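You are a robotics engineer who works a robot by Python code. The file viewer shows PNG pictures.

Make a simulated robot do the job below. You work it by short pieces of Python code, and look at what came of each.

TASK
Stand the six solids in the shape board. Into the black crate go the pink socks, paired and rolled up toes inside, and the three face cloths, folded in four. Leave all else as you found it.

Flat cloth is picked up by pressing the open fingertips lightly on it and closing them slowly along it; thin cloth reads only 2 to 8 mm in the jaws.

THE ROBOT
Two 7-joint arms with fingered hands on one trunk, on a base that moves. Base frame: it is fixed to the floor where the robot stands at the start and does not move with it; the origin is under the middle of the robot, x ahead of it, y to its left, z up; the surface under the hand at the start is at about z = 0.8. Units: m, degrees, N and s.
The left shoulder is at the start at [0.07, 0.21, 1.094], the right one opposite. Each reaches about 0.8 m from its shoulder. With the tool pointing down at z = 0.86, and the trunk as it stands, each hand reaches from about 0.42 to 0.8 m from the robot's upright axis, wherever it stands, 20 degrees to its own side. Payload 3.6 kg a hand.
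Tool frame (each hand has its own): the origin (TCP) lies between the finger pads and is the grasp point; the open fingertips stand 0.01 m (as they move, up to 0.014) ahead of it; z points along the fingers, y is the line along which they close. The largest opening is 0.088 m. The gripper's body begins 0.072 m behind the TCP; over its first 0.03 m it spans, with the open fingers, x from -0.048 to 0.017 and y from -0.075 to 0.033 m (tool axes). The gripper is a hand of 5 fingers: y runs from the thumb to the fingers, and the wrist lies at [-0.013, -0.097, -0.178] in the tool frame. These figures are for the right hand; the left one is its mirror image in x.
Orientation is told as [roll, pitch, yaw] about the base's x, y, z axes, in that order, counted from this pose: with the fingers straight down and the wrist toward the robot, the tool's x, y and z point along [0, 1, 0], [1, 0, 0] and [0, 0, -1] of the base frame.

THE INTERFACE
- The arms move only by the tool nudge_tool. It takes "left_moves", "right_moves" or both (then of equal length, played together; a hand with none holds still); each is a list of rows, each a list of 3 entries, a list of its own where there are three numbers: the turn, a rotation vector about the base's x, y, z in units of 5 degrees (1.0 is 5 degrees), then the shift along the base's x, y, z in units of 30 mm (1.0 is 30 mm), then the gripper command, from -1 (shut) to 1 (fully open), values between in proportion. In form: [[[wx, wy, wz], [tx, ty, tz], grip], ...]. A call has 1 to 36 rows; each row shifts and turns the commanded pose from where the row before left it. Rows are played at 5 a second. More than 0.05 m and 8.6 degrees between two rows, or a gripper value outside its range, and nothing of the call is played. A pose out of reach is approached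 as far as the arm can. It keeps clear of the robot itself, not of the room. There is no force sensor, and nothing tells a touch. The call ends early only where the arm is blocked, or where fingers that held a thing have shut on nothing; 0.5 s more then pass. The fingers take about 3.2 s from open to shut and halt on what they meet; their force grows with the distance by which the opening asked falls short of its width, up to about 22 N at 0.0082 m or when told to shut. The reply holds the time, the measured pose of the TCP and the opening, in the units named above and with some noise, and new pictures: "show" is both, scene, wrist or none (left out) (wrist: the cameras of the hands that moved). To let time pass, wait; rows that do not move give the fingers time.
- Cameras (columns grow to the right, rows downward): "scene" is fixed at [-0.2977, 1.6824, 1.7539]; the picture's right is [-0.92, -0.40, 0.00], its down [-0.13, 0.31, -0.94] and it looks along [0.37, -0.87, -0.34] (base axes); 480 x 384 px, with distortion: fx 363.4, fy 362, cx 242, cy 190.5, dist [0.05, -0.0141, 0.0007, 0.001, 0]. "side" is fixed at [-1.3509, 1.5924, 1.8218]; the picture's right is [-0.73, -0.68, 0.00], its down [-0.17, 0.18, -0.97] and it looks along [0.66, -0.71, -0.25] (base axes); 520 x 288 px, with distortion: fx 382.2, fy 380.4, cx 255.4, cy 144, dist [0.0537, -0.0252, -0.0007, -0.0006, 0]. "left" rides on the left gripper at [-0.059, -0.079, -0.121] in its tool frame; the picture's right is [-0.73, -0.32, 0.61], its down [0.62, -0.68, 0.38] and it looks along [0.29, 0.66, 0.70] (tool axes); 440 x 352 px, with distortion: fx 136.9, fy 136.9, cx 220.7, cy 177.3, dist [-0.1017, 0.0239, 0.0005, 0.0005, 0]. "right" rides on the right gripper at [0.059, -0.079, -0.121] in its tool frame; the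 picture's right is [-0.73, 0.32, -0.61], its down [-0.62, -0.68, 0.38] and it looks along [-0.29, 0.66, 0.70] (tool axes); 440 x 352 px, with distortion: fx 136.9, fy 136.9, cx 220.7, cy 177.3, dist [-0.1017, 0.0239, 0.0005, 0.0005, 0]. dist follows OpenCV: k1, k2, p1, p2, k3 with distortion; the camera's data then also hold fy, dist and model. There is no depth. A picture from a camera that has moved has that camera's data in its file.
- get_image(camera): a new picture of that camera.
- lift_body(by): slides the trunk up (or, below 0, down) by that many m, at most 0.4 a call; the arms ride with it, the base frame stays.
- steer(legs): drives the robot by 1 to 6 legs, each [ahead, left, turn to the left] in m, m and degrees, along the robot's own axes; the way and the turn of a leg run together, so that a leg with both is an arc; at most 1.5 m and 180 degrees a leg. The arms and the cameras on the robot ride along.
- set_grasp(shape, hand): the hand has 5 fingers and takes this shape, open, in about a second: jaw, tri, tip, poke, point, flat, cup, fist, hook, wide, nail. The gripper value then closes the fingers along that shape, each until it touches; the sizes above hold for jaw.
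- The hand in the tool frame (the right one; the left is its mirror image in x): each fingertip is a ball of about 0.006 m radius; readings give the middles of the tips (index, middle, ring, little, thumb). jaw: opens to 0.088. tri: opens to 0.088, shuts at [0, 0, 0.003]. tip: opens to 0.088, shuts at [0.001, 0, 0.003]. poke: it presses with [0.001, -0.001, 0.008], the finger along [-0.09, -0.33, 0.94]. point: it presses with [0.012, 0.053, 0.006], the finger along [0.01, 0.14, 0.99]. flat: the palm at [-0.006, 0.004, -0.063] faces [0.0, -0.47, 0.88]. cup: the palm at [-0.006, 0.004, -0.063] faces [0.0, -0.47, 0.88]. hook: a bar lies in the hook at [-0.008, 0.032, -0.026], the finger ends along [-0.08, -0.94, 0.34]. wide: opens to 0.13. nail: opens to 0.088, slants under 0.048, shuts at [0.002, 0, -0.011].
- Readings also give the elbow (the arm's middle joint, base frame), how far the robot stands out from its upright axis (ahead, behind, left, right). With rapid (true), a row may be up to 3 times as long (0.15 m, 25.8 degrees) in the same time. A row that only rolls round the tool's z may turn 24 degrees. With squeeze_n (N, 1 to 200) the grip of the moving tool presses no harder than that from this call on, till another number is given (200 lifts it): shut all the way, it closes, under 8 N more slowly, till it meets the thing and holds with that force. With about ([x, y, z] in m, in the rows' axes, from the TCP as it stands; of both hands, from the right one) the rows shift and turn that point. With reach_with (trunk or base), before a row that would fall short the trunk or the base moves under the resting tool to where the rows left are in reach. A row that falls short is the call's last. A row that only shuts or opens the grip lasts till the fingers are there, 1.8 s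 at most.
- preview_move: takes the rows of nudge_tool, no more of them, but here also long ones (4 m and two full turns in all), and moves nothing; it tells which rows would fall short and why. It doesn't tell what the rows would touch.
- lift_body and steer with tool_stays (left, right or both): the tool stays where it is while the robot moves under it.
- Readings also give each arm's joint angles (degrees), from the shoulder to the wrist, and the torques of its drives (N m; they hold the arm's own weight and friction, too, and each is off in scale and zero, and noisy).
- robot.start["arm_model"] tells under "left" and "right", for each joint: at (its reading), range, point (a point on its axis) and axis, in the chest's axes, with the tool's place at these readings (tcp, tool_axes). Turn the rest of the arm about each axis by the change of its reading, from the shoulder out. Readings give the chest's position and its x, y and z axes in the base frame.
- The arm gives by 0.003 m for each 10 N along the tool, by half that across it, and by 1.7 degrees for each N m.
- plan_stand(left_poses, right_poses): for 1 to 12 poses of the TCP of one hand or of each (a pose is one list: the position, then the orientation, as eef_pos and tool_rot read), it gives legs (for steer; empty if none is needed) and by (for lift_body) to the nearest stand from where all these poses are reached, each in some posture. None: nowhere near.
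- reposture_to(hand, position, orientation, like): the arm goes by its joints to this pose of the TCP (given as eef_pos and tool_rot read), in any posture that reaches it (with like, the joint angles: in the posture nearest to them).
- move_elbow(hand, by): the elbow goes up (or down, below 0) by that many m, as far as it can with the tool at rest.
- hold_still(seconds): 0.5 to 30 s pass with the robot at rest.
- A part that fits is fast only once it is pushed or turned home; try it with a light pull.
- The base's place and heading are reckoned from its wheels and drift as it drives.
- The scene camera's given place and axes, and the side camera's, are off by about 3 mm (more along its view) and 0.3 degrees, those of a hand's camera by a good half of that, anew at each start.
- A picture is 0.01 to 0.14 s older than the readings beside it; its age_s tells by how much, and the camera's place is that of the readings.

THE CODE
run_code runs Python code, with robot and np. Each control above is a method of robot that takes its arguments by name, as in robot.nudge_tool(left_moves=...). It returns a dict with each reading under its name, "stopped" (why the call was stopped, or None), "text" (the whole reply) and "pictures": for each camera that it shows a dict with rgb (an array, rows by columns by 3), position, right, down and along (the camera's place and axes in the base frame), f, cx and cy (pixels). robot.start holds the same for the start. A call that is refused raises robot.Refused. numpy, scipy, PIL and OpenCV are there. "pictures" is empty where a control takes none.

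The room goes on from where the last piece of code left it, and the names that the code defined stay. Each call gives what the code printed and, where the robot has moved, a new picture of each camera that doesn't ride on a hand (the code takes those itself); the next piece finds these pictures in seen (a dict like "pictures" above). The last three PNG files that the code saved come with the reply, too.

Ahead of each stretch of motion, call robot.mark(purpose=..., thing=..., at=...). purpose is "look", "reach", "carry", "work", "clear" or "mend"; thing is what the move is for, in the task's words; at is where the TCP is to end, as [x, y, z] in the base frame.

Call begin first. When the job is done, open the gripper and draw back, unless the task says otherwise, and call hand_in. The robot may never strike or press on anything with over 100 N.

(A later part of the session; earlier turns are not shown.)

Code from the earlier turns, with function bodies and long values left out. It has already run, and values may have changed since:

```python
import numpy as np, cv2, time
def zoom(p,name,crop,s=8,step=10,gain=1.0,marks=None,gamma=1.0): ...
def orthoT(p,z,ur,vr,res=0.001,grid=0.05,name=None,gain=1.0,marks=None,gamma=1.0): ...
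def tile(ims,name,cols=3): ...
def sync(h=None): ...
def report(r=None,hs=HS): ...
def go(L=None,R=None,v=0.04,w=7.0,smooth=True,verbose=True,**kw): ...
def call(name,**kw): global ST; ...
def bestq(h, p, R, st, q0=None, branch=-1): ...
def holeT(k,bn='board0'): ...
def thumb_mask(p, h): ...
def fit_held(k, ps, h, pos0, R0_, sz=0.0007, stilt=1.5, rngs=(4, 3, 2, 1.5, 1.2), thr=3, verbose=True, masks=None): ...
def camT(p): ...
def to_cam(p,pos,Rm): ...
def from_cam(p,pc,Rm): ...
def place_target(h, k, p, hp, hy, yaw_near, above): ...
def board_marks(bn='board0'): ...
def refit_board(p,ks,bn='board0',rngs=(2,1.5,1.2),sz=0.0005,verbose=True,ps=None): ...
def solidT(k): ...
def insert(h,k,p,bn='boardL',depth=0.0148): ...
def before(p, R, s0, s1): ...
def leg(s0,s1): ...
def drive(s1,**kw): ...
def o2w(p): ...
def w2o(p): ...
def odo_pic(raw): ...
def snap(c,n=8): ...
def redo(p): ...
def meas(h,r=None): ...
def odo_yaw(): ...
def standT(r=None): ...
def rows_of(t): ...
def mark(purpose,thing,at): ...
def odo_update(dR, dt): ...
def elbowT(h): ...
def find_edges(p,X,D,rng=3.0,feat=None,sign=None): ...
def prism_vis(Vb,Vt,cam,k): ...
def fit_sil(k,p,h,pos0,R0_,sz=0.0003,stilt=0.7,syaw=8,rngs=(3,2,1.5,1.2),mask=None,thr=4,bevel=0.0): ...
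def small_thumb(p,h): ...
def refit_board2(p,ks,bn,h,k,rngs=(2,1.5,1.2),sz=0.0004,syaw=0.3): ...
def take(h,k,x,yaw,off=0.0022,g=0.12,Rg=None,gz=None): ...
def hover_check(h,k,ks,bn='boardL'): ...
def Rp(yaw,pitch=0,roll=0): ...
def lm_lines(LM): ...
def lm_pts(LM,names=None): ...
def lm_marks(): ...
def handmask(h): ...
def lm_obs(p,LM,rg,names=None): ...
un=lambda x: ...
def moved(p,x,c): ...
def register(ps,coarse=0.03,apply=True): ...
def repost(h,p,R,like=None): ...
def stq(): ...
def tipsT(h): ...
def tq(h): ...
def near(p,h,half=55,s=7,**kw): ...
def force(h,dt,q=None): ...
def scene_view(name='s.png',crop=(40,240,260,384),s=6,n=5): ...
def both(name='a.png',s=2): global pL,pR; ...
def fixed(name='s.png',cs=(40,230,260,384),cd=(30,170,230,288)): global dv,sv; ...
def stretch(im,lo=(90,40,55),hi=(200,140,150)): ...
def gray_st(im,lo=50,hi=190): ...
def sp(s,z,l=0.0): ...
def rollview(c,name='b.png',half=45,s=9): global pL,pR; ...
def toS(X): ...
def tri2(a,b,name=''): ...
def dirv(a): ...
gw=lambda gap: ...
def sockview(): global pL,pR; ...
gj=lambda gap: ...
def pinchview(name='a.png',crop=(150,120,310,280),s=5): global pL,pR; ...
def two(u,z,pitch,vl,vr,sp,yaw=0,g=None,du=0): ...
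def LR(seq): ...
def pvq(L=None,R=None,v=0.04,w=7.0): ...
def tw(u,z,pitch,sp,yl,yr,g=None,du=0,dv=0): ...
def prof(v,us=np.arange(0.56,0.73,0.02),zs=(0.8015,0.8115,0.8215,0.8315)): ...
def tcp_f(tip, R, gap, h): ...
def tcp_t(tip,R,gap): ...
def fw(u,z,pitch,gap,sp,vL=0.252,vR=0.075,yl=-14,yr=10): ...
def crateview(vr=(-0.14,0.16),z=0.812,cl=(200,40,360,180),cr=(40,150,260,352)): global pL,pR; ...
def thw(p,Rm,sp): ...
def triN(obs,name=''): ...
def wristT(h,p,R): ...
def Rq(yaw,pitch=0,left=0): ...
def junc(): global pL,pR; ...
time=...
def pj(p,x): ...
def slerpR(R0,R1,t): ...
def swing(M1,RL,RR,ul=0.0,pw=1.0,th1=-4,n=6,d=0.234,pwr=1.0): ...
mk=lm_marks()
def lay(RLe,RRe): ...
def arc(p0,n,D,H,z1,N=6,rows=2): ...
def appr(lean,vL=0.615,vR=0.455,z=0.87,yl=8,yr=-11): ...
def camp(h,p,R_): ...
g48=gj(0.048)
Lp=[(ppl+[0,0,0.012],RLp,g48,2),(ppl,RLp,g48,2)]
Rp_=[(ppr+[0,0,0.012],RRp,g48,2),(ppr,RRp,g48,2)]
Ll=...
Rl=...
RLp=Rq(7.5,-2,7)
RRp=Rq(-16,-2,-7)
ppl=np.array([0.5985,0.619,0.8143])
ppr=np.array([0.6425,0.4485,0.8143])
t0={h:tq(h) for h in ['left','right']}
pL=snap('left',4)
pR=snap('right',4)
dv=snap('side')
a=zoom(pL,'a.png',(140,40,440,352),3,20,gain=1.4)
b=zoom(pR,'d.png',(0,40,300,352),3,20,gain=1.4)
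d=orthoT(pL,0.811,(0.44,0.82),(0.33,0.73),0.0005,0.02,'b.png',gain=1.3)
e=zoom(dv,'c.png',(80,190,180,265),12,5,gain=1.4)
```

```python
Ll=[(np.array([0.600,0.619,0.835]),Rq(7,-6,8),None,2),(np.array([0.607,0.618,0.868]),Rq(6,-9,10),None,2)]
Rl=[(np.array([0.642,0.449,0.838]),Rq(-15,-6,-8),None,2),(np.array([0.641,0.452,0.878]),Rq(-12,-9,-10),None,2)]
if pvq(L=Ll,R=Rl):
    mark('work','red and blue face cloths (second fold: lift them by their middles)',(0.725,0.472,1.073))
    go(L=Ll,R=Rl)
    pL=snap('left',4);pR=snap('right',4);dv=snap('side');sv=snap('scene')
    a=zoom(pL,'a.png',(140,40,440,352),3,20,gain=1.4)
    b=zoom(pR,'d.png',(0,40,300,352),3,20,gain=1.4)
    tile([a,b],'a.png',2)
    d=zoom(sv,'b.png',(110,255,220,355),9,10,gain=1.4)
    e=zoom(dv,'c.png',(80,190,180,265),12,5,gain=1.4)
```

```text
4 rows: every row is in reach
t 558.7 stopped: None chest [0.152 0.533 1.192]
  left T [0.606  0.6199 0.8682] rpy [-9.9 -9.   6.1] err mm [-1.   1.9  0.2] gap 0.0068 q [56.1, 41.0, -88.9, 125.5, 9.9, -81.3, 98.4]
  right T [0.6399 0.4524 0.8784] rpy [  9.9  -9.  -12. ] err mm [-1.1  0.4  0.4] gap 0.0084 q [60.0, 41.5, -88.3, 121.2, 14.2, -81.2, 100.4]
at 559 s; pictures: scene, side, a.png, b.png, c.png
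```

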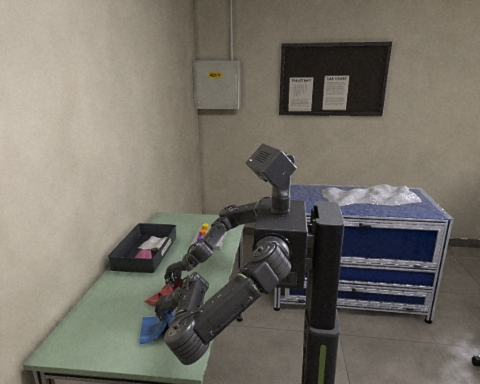

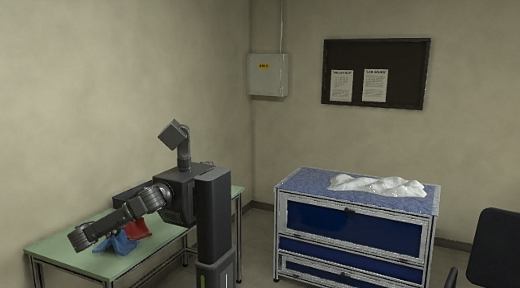

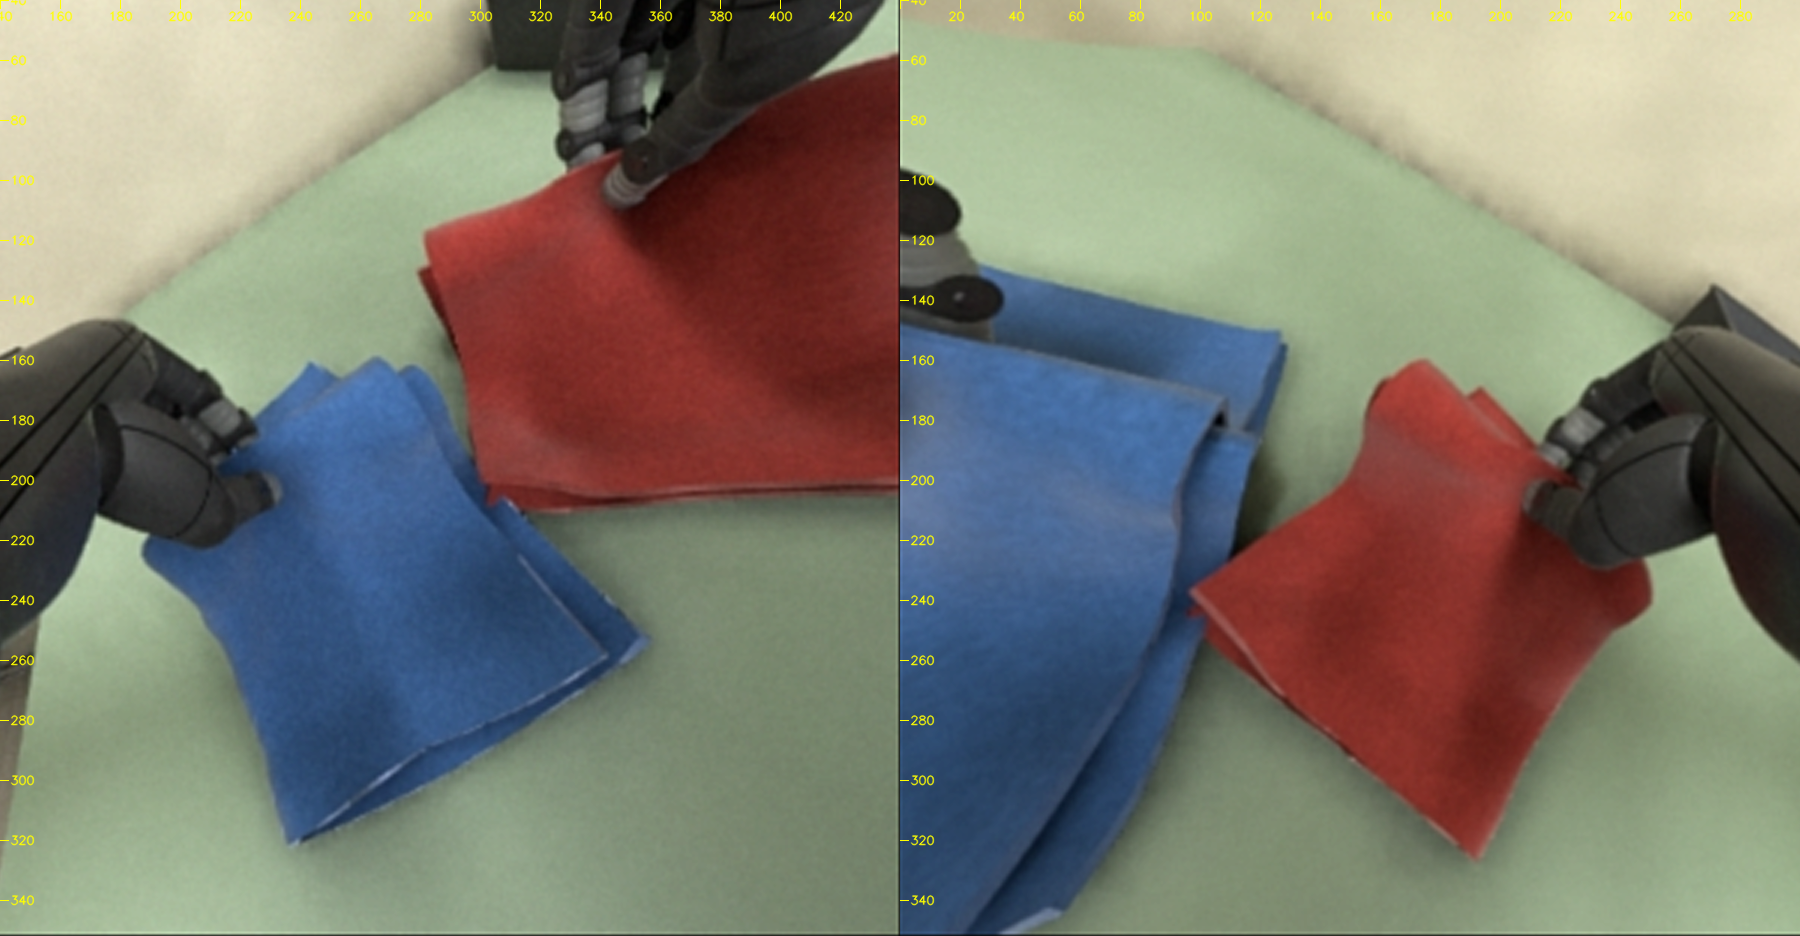

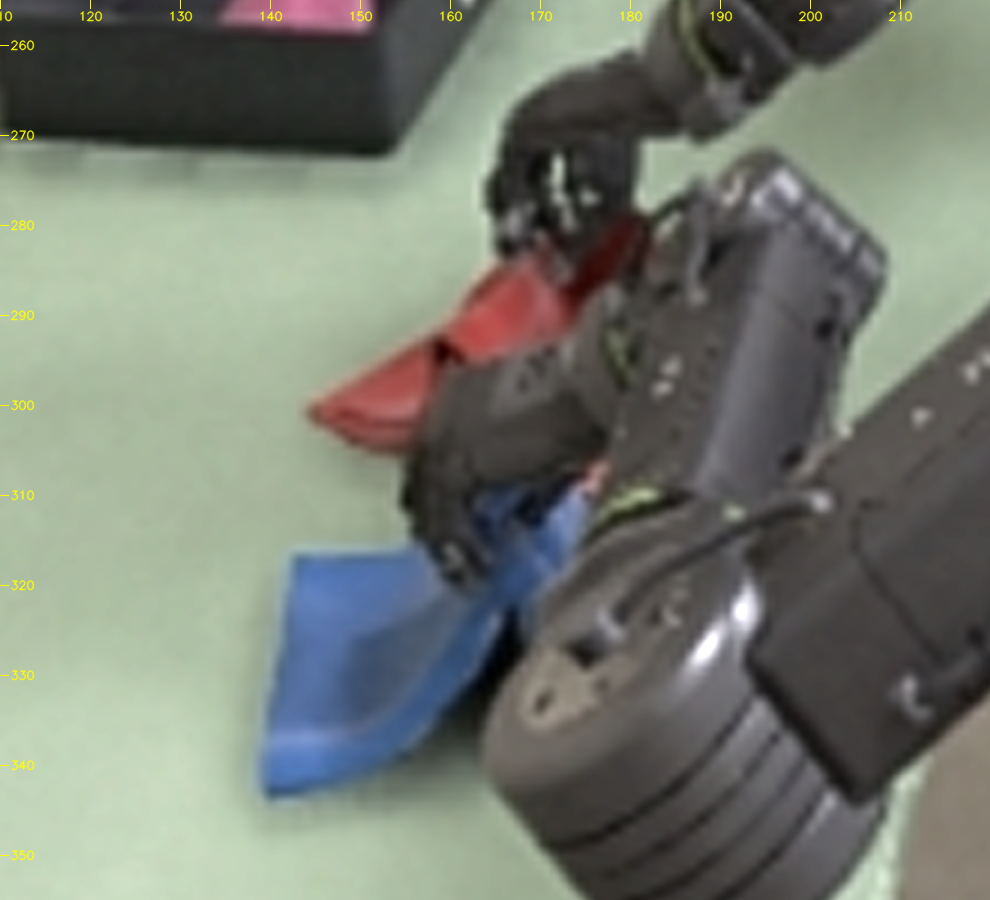

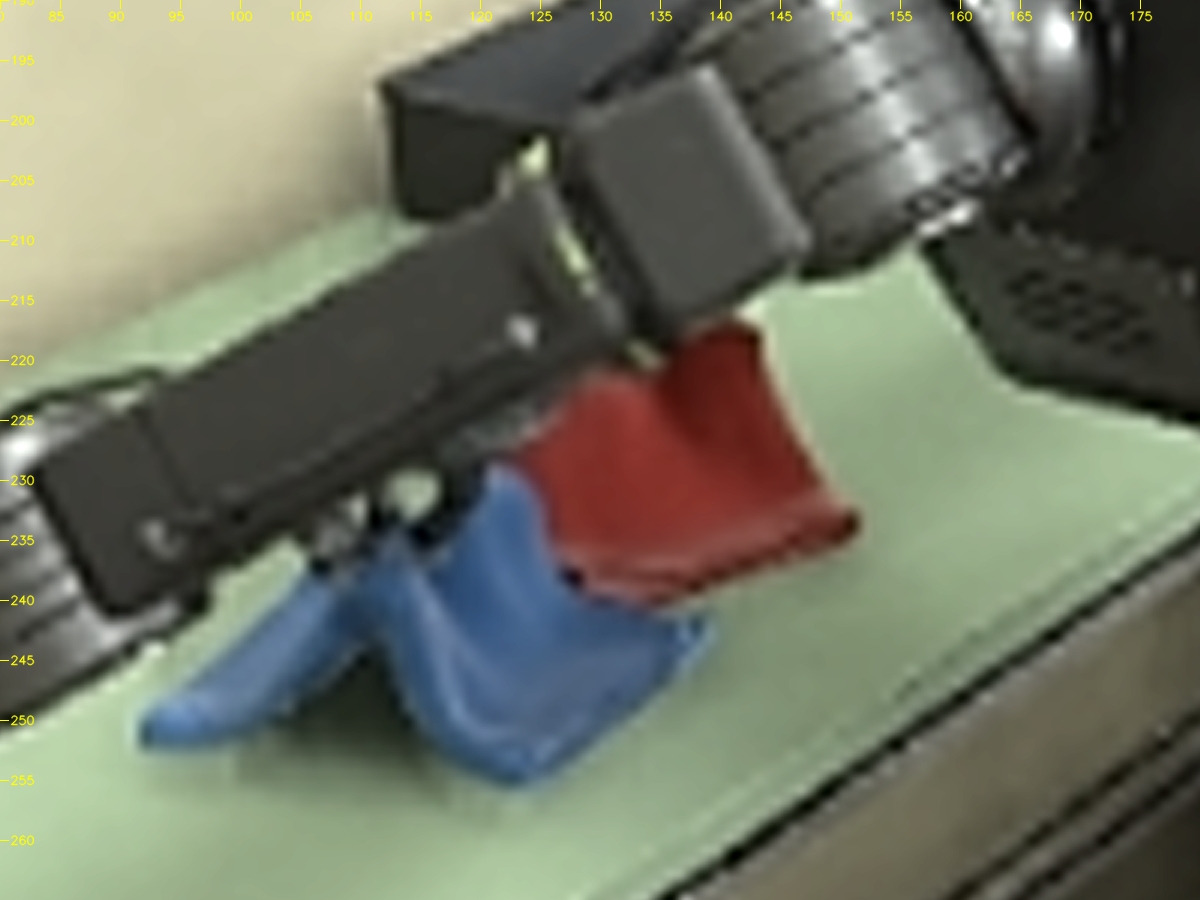

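```python
Ll=[(np.array([0.645,0.614,0.925]),Rq(2,-14,10),None,3),(np.array([0.725,0.609,1.01]),Rq(0,-20,10),None,5)]
Rl=[(np.array([0.658,0.463,0.962]),Rq(-4,-16,-10),None,3),(np.array([0.725,0.472,1.070]),Rq(0,-23,-10),None,5)]
if pvq(L=Ll,R=Rl):
    go(L=Ll,R=Rl)
    time.sleep(1)
    pL=snap('left',4);pR=snap('right',4);dv=snap('side');sv=snap('scene')
    a=zoom(pL,'a.png',(140,40,440,352),3,20,gain=1.4)
    b=zoom(pR,'d.png',(0,40,300,352),3,20,gain=1.4)
    tile([a,b],'a.png',2)
    d=zoom(sv,'b.png',(100,210,210,330),9,10,gain=1.4)
    e=zoom(dv,'c.png',(70,160,170,250),11,5,gain=1.4)
```

```text
8 rows: every row is in reach
t 561.2 stopped: None chest [0.153 0.533 1.192]
  left T [0.724  0.6106 1.0105] rpy [ -9.9 -20.    0.1] err mm [-1.   1.6  0.5] gap 0.0056 q [72.5, 38.6, -79.3, 115.1, 23.6, -72.5, 82.7]
  right T [0.7235 0.4725 1.0706] rpy [ 10.  -22.9   0. ] err mm [-1.5  0.5  0.6] gap 0.0076 q [79.9, 41.1, -78.1, 118.2, 29.2, -74.2, 81.5]
at 562 s; pictures: scene, side, a.png, b.png, c.png
```

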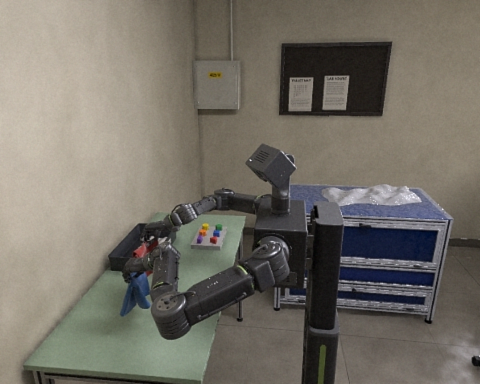

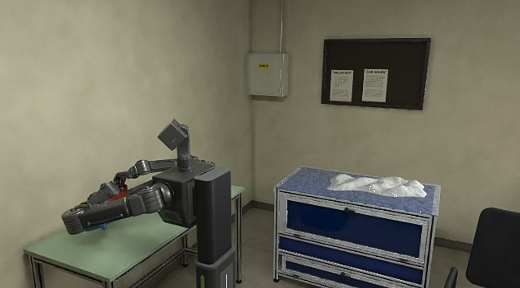

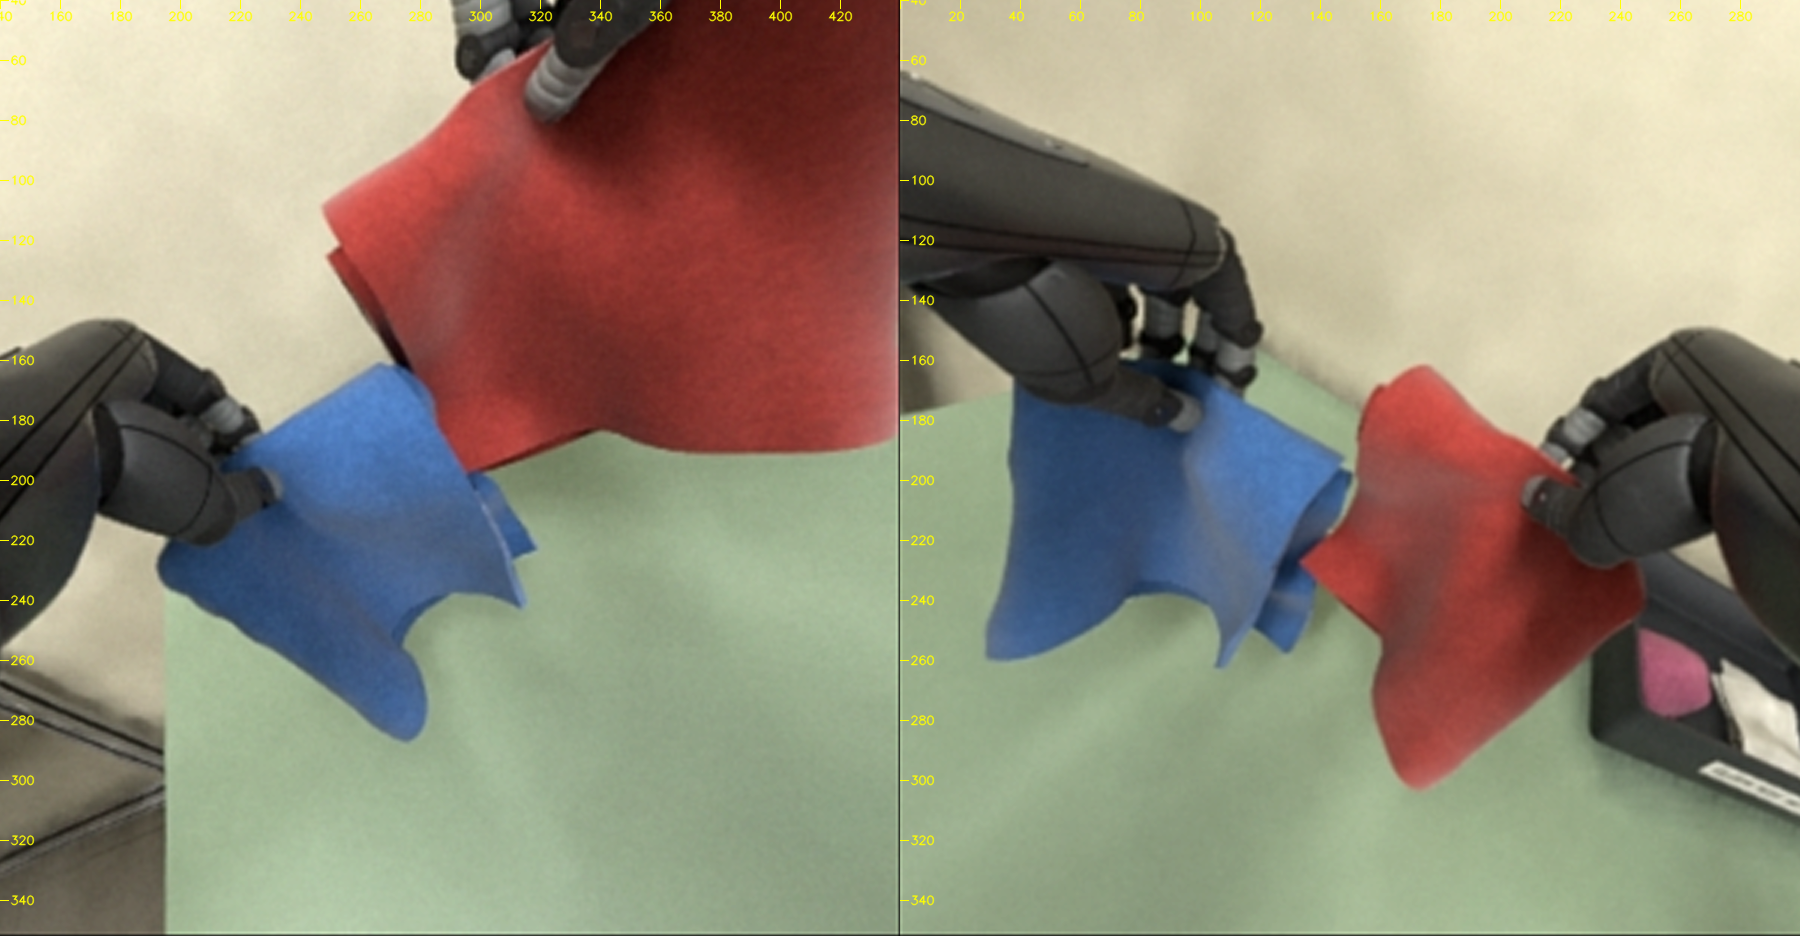

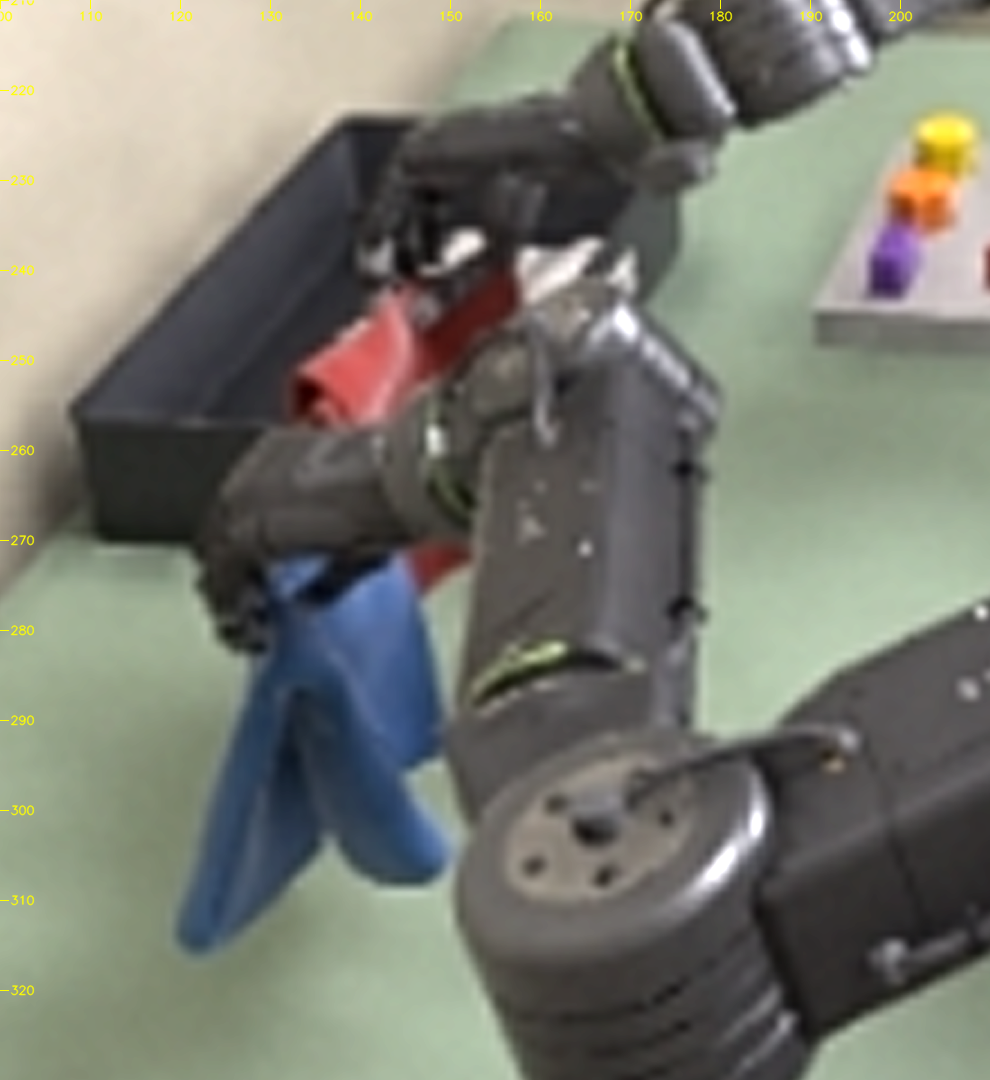

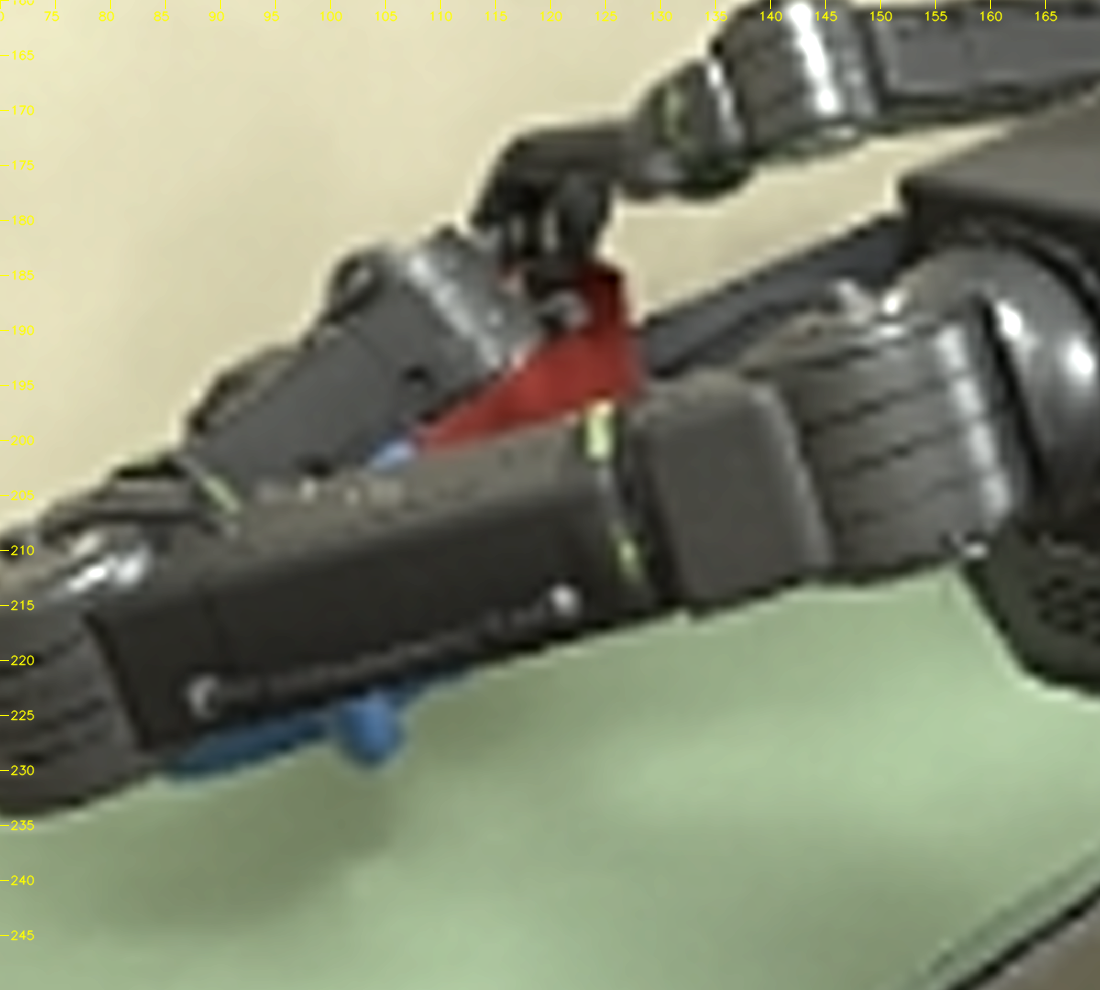

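```python
triN([(pL,(276,287)),(pR,(29,258)),(sv,(148,306.5))],'blue near crease corner')
triN([(sv,(122,315.5)),(dv,(86,230))],'blue far crease corner')
triN([(pL,(314,243)),(pR,(107,263))],'blue near top inner')
triN([(pL,(318.5,223)),(pR,(129,257.5))],'blue P')
triN([(pL,(295,197.5)),(pR,(133,227.5))],'red A')
triN([(pL,(247.5,109)),(pR,(174,162))],'red ridge inner')
triN([(pL,(267,161.5)),(pR,(147,192))],'blue ridge inner')
triN([(pL,(192.5,229)),(pR,(38,165))],'blue ridge outer?')
print(elbowT('left'),elbowT('right'))
```

```text
blue near crease corner [0.6696 0.6203 0.8949] [[-2.2, -2.0], [3.7, -2.2], [1.4, 0.3]]
blue far crease corner [0.751  0.6723 0.8925] [[0.2, -0.5], [-0.2, 0.3]]
blue near top inner [0.6948 0.5469 0.8883] [[0.1, 0.1], [0.0, -0.1]]
blue P [0.714  0.5244 0.8919] [[0.0, 0.0], [0.0, -0.0]]
red A [0.7203 0.5397 0.961 ] [[-0.7, -0.4], [-0.2, 0.6]]
red ridge inner [0.7468 0.5363 1.0739] [[-0.1, -0.0], [0.0, 0.1]]
blue ridge inner [0.7379 0.5468 1.0167] [[-1.2, -0.5], [-0.1, 1.1]]
blue ridge outer? [0.689  0.6365 1.0277] [[4.0, 0.3], [-2.8, -3.7]]
[0.4662 0.926  1.12  ] [0.4649 0.1562 1.154 ]
at 562 s; pictures: none, as the robot has not moved
```

```python
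Ll=[(np.array([0.688,0.609,1.012]),Rq(-2,-20,10),None,3)]
Rl=[(np.array([0.692,0.473,1.070]),Rq(2,-23,-10),None,3)]
if pvq(L=Ll,R=Rl):
    mark('carry','red and blue face cloths (to the black crate)',(0.982,-0.038,0.862))
    go(L=Ll,R=Rl)
    drive(np.array([0.208,0.037,0.0]))
    pL=snap('left');pR=snap('right');dv=snap('side');sv=snap('scene')
    a=zoom(pL,'a.png',(140,40,440,352),3,20,gain=1.4,marks=mk)
    b=zoom(pR,'d.png',(0,40,440,352),3,20,gain=1.4,marks=mk)
    a=zoom(pL,'a.png',(0,40,440,352),3,20,gain=1.4,marks=mk)
    d=zoom(sv,'b.png',(100,170,240,290),8,10,gain=1.4)
```

```text
3 rows: every row is in reach
t 563.8 stopped: None chest [0.153 0.533 1.192]
  left T [0.6876 0.6111 1.0121] rpy [ -9.9 -20.   -1.9] err mm [-0.4  2.1  0.1] gap 0.0036 q [72.2, 41.8, -80.1, 123.4, 23.0, -75.2, 84.6]
  right T [0.6907 0.4736 1.0702] rpy [ 10.1 -22.9   2. ] err mm [-1.3  0.6  0.2] gap 0.0076 q [79.0, 43.7, -77.6, 125.4, 29.2, -76.5, 82.7]
stand [ 0.209   0.0514 -1.1891] None
t 567.1 stopped: None chest [0.197 0.039 1.192]
  left T [0.7468 0.1075 1.0121] rpy [-10. -20.  -3.] err mm [0. 0. 0.] gap 0.0028 q [72.2, 41.8, -80.1, 123.4, 23.1, -75.2, 84.6]
  right T [ 0.7474 -0.0298  1.0705] rpy [ 10.  -22.9   0.9] err mm [0. 0. 0.] gap 0.0076 q [79.1, 43.7, -77.6, 125.4, 29.2, -76.5, 82.7]
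at 568 s; pictures: scene, side, d.png, a.png, b.png
```

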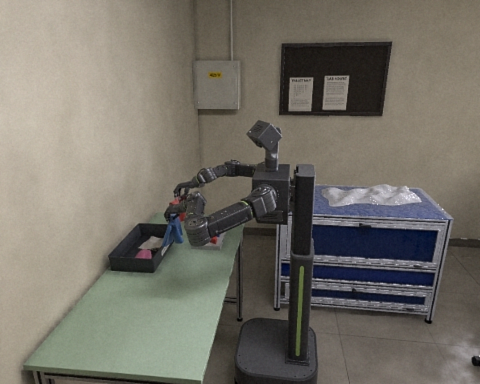

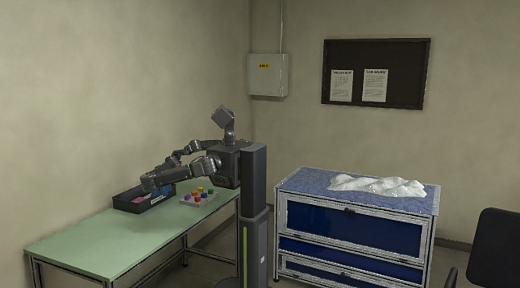

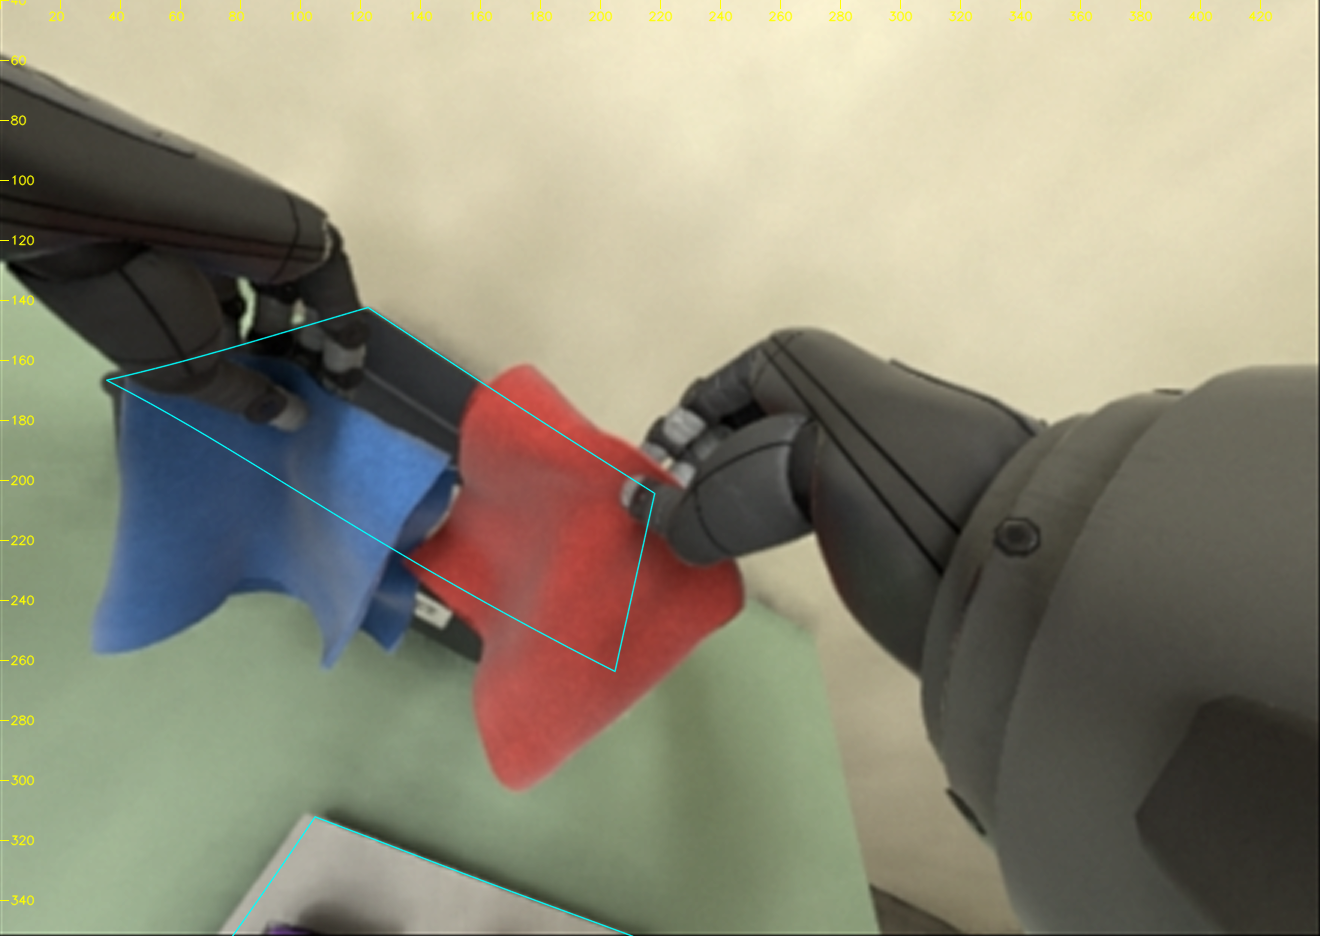

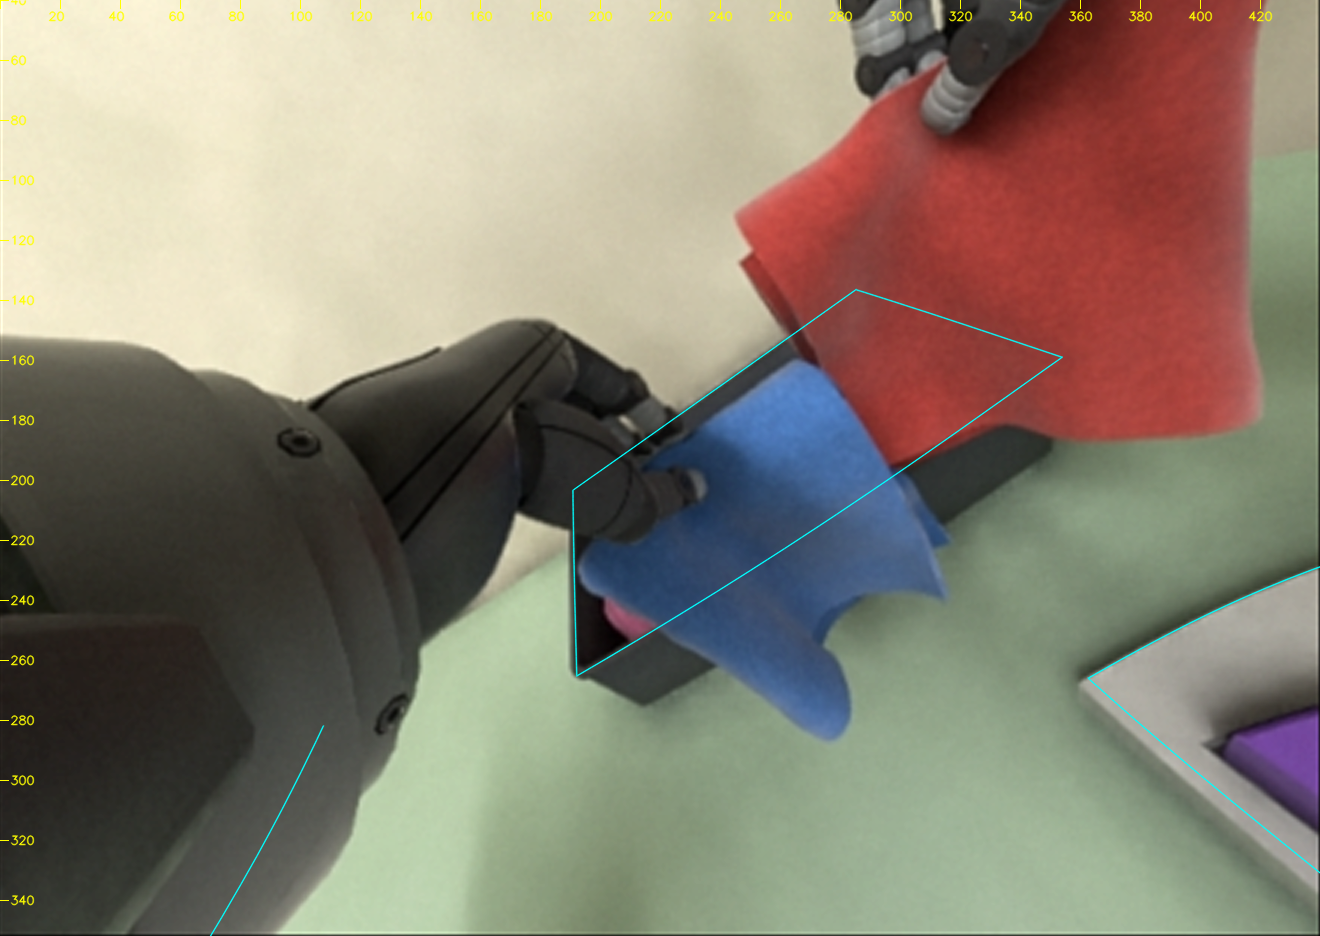

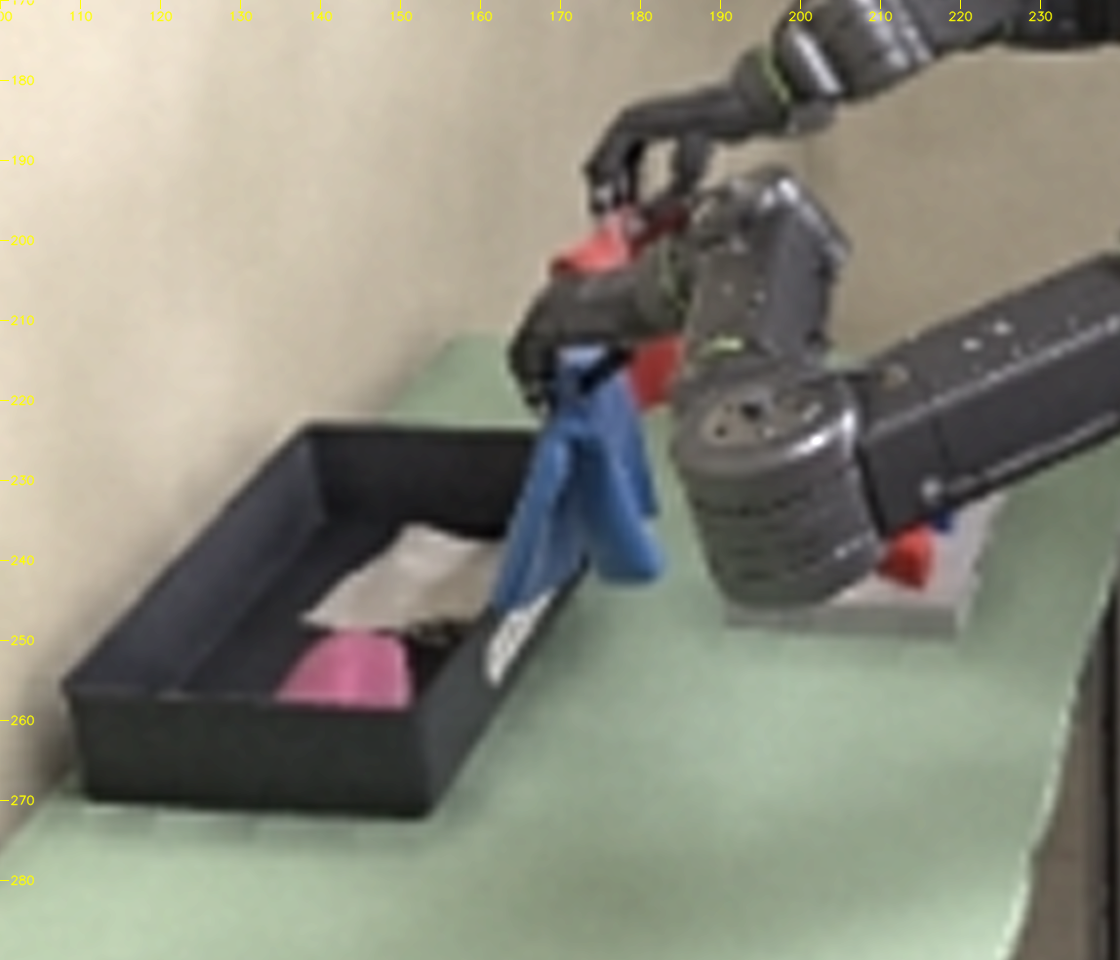

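```python
register([pL,pR],coarse=0.008); sync(); report()
vl,vr=0.099,-0.038
L=[(np.array([0.742,vl+0.003,0.940]),Rq(-10,-14,10),None,4),(np.array([0.795,vl,0.920]),Rq(-10,-12,10),None,3),(np.array([0.840,vl,0.912]),Rq(-10,-9,10),None,3),(np.array([0.887,vl,0.890]),Rq(-10,-6,10),None,3),(np.array([0.923,vl,0.856]),Rq(-10,-4,10),None,3)]
R=[(np.array([0.732,vr+0.003,0.968]),Rq(14,-16,-10),None,4),(np.array([0.798,vr,0.945]),Rq(14,-16,-10),None,3),(np.array([0.868,vr,0.924]),Rq(14,-18,-10),None,3),(np.array([0.934,vr,0.893]),Rq(14,-20,-10),None,3),(np.array([0.978,vr,0.858]),Rq(14,-22,-10),None,3)]
print([np.linalg.norm(camp('left',a[0],a[1])-camp('right',b[0],b[1])).round(3) for a,b in zip(L,R)])
ok=pvq(L=L,R=R)
if ok and abs(standT()[0]-0.209)<0.009 and abs(standT()[1]-0.0514)<0.012:
    go(L=L[:2],R=R[:2])
    pL=snap('left',2);pR=snap('right',2);sv=snap('scene',3)
    a=zoom(pL,'a.png',(140,40,440,352),3,20,gain=1.4)
    b=zoom(pR,'d.png',(0,40,300,352),3,20,gain=1.4)
    tile([a,b],'a.png',2)
    d=zoom(sv,'b.png',(100,180,220,280),10,10,gain=1.4)
```

```text
register dT [-0.2927 -6.6861  0.    ] 0.15880449677549666 n [19, 19] rms 0.5502619139622723
ODO yaw 1.7696927913524185 stand [ 0.2087  0.0447 -1.0303]
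t 567.1 stopped: None chest [0.197 0.039 1.192]
  left T [0.7464 0.1023 1.0121] rpy [-10.  -20.   -2.8] err mm [0. 0. 0.] gap 0.0028 q [72.2, 41.8, -80.1, 123.4, 23.1, -75.2, 84.6]
  right T [ 0.7473 -0.035   1.0705] rpy [ 10.  -22.9   1.1] err mm [0. 0. 0.] gap 0.0076 q [79.1, 43.7, -77.6, 125.4, 29.2, -76.5, 82.7]
[np.float64(0.114), np.float64(0.111), np.float64(0.11), np.float64(0.113), np.float64(0.115)]
16 rows: right hand would fall short: row 16 (row 16: the arm is stretched; short by 0.005 m and 0.0 degrees; the last pose is in reach with the trunk moved by -0.05 m; with reach_with the robot looks for a place from which the rows are in reach)
at 568 s; pictures: scene, side
```

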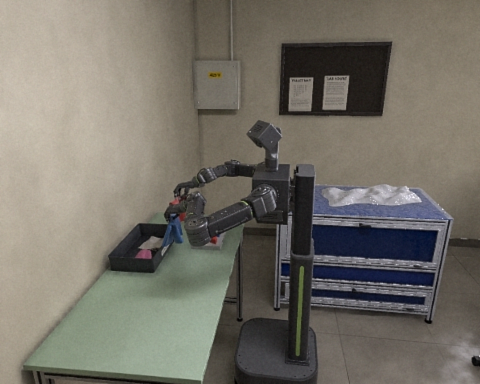

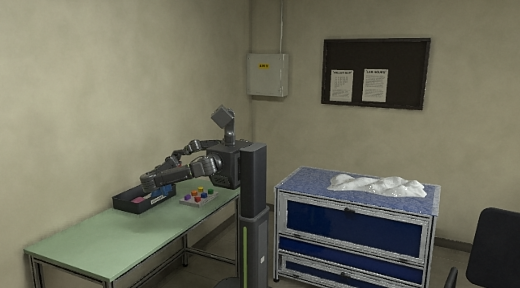

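```python
call('lift_body',by=-0.06); sync()
L[0]=L[0][:3]+(3,); R[0]=R[0][:3]+(3,)
ok=pvq(L=L,R=R)
if ok:
    go(L=L[:2],R=R[:2])
    pL=snap('left',2);pR=snap('right',2);sv=snap('scene',3)
    a=zoom(pL,'a.png',(140,40,440,352),3,20,gain=1.4)
    b=zoom(pR,'d.png',(0,40,300,352),3,20,gain=1.4)
    tile([a,b],'a.png',2)
    d=zoom(sv,'b.png',(100,180,220,280),10,10,gain=1.4)
```

```text
15 rows: every row is in reach
t 572.1 stopped: None chest [0.197 0.038 1.132]
  left T [0.7949 0.0983 0.9201] rpy [-10.1 -11.9  -9.9] err mm [-0.1 -0.7  0.1] gap 0.0024 q [73.2, 38.9, -79.9, 106.3, 37.6, -60.4, 69.3]
  right T [ 0.7981 -0.038   0.9443] rpy [  9.9 -15.9  13.9] err mm [ 0.1 -0.  -0.7] gap 0.0072 q [76.5, 43.0, -81.4, 107.2, 41.0, -52.6, 63.5]
at 572 s; pictures: scene, side, d.png, a.png, b.png
```

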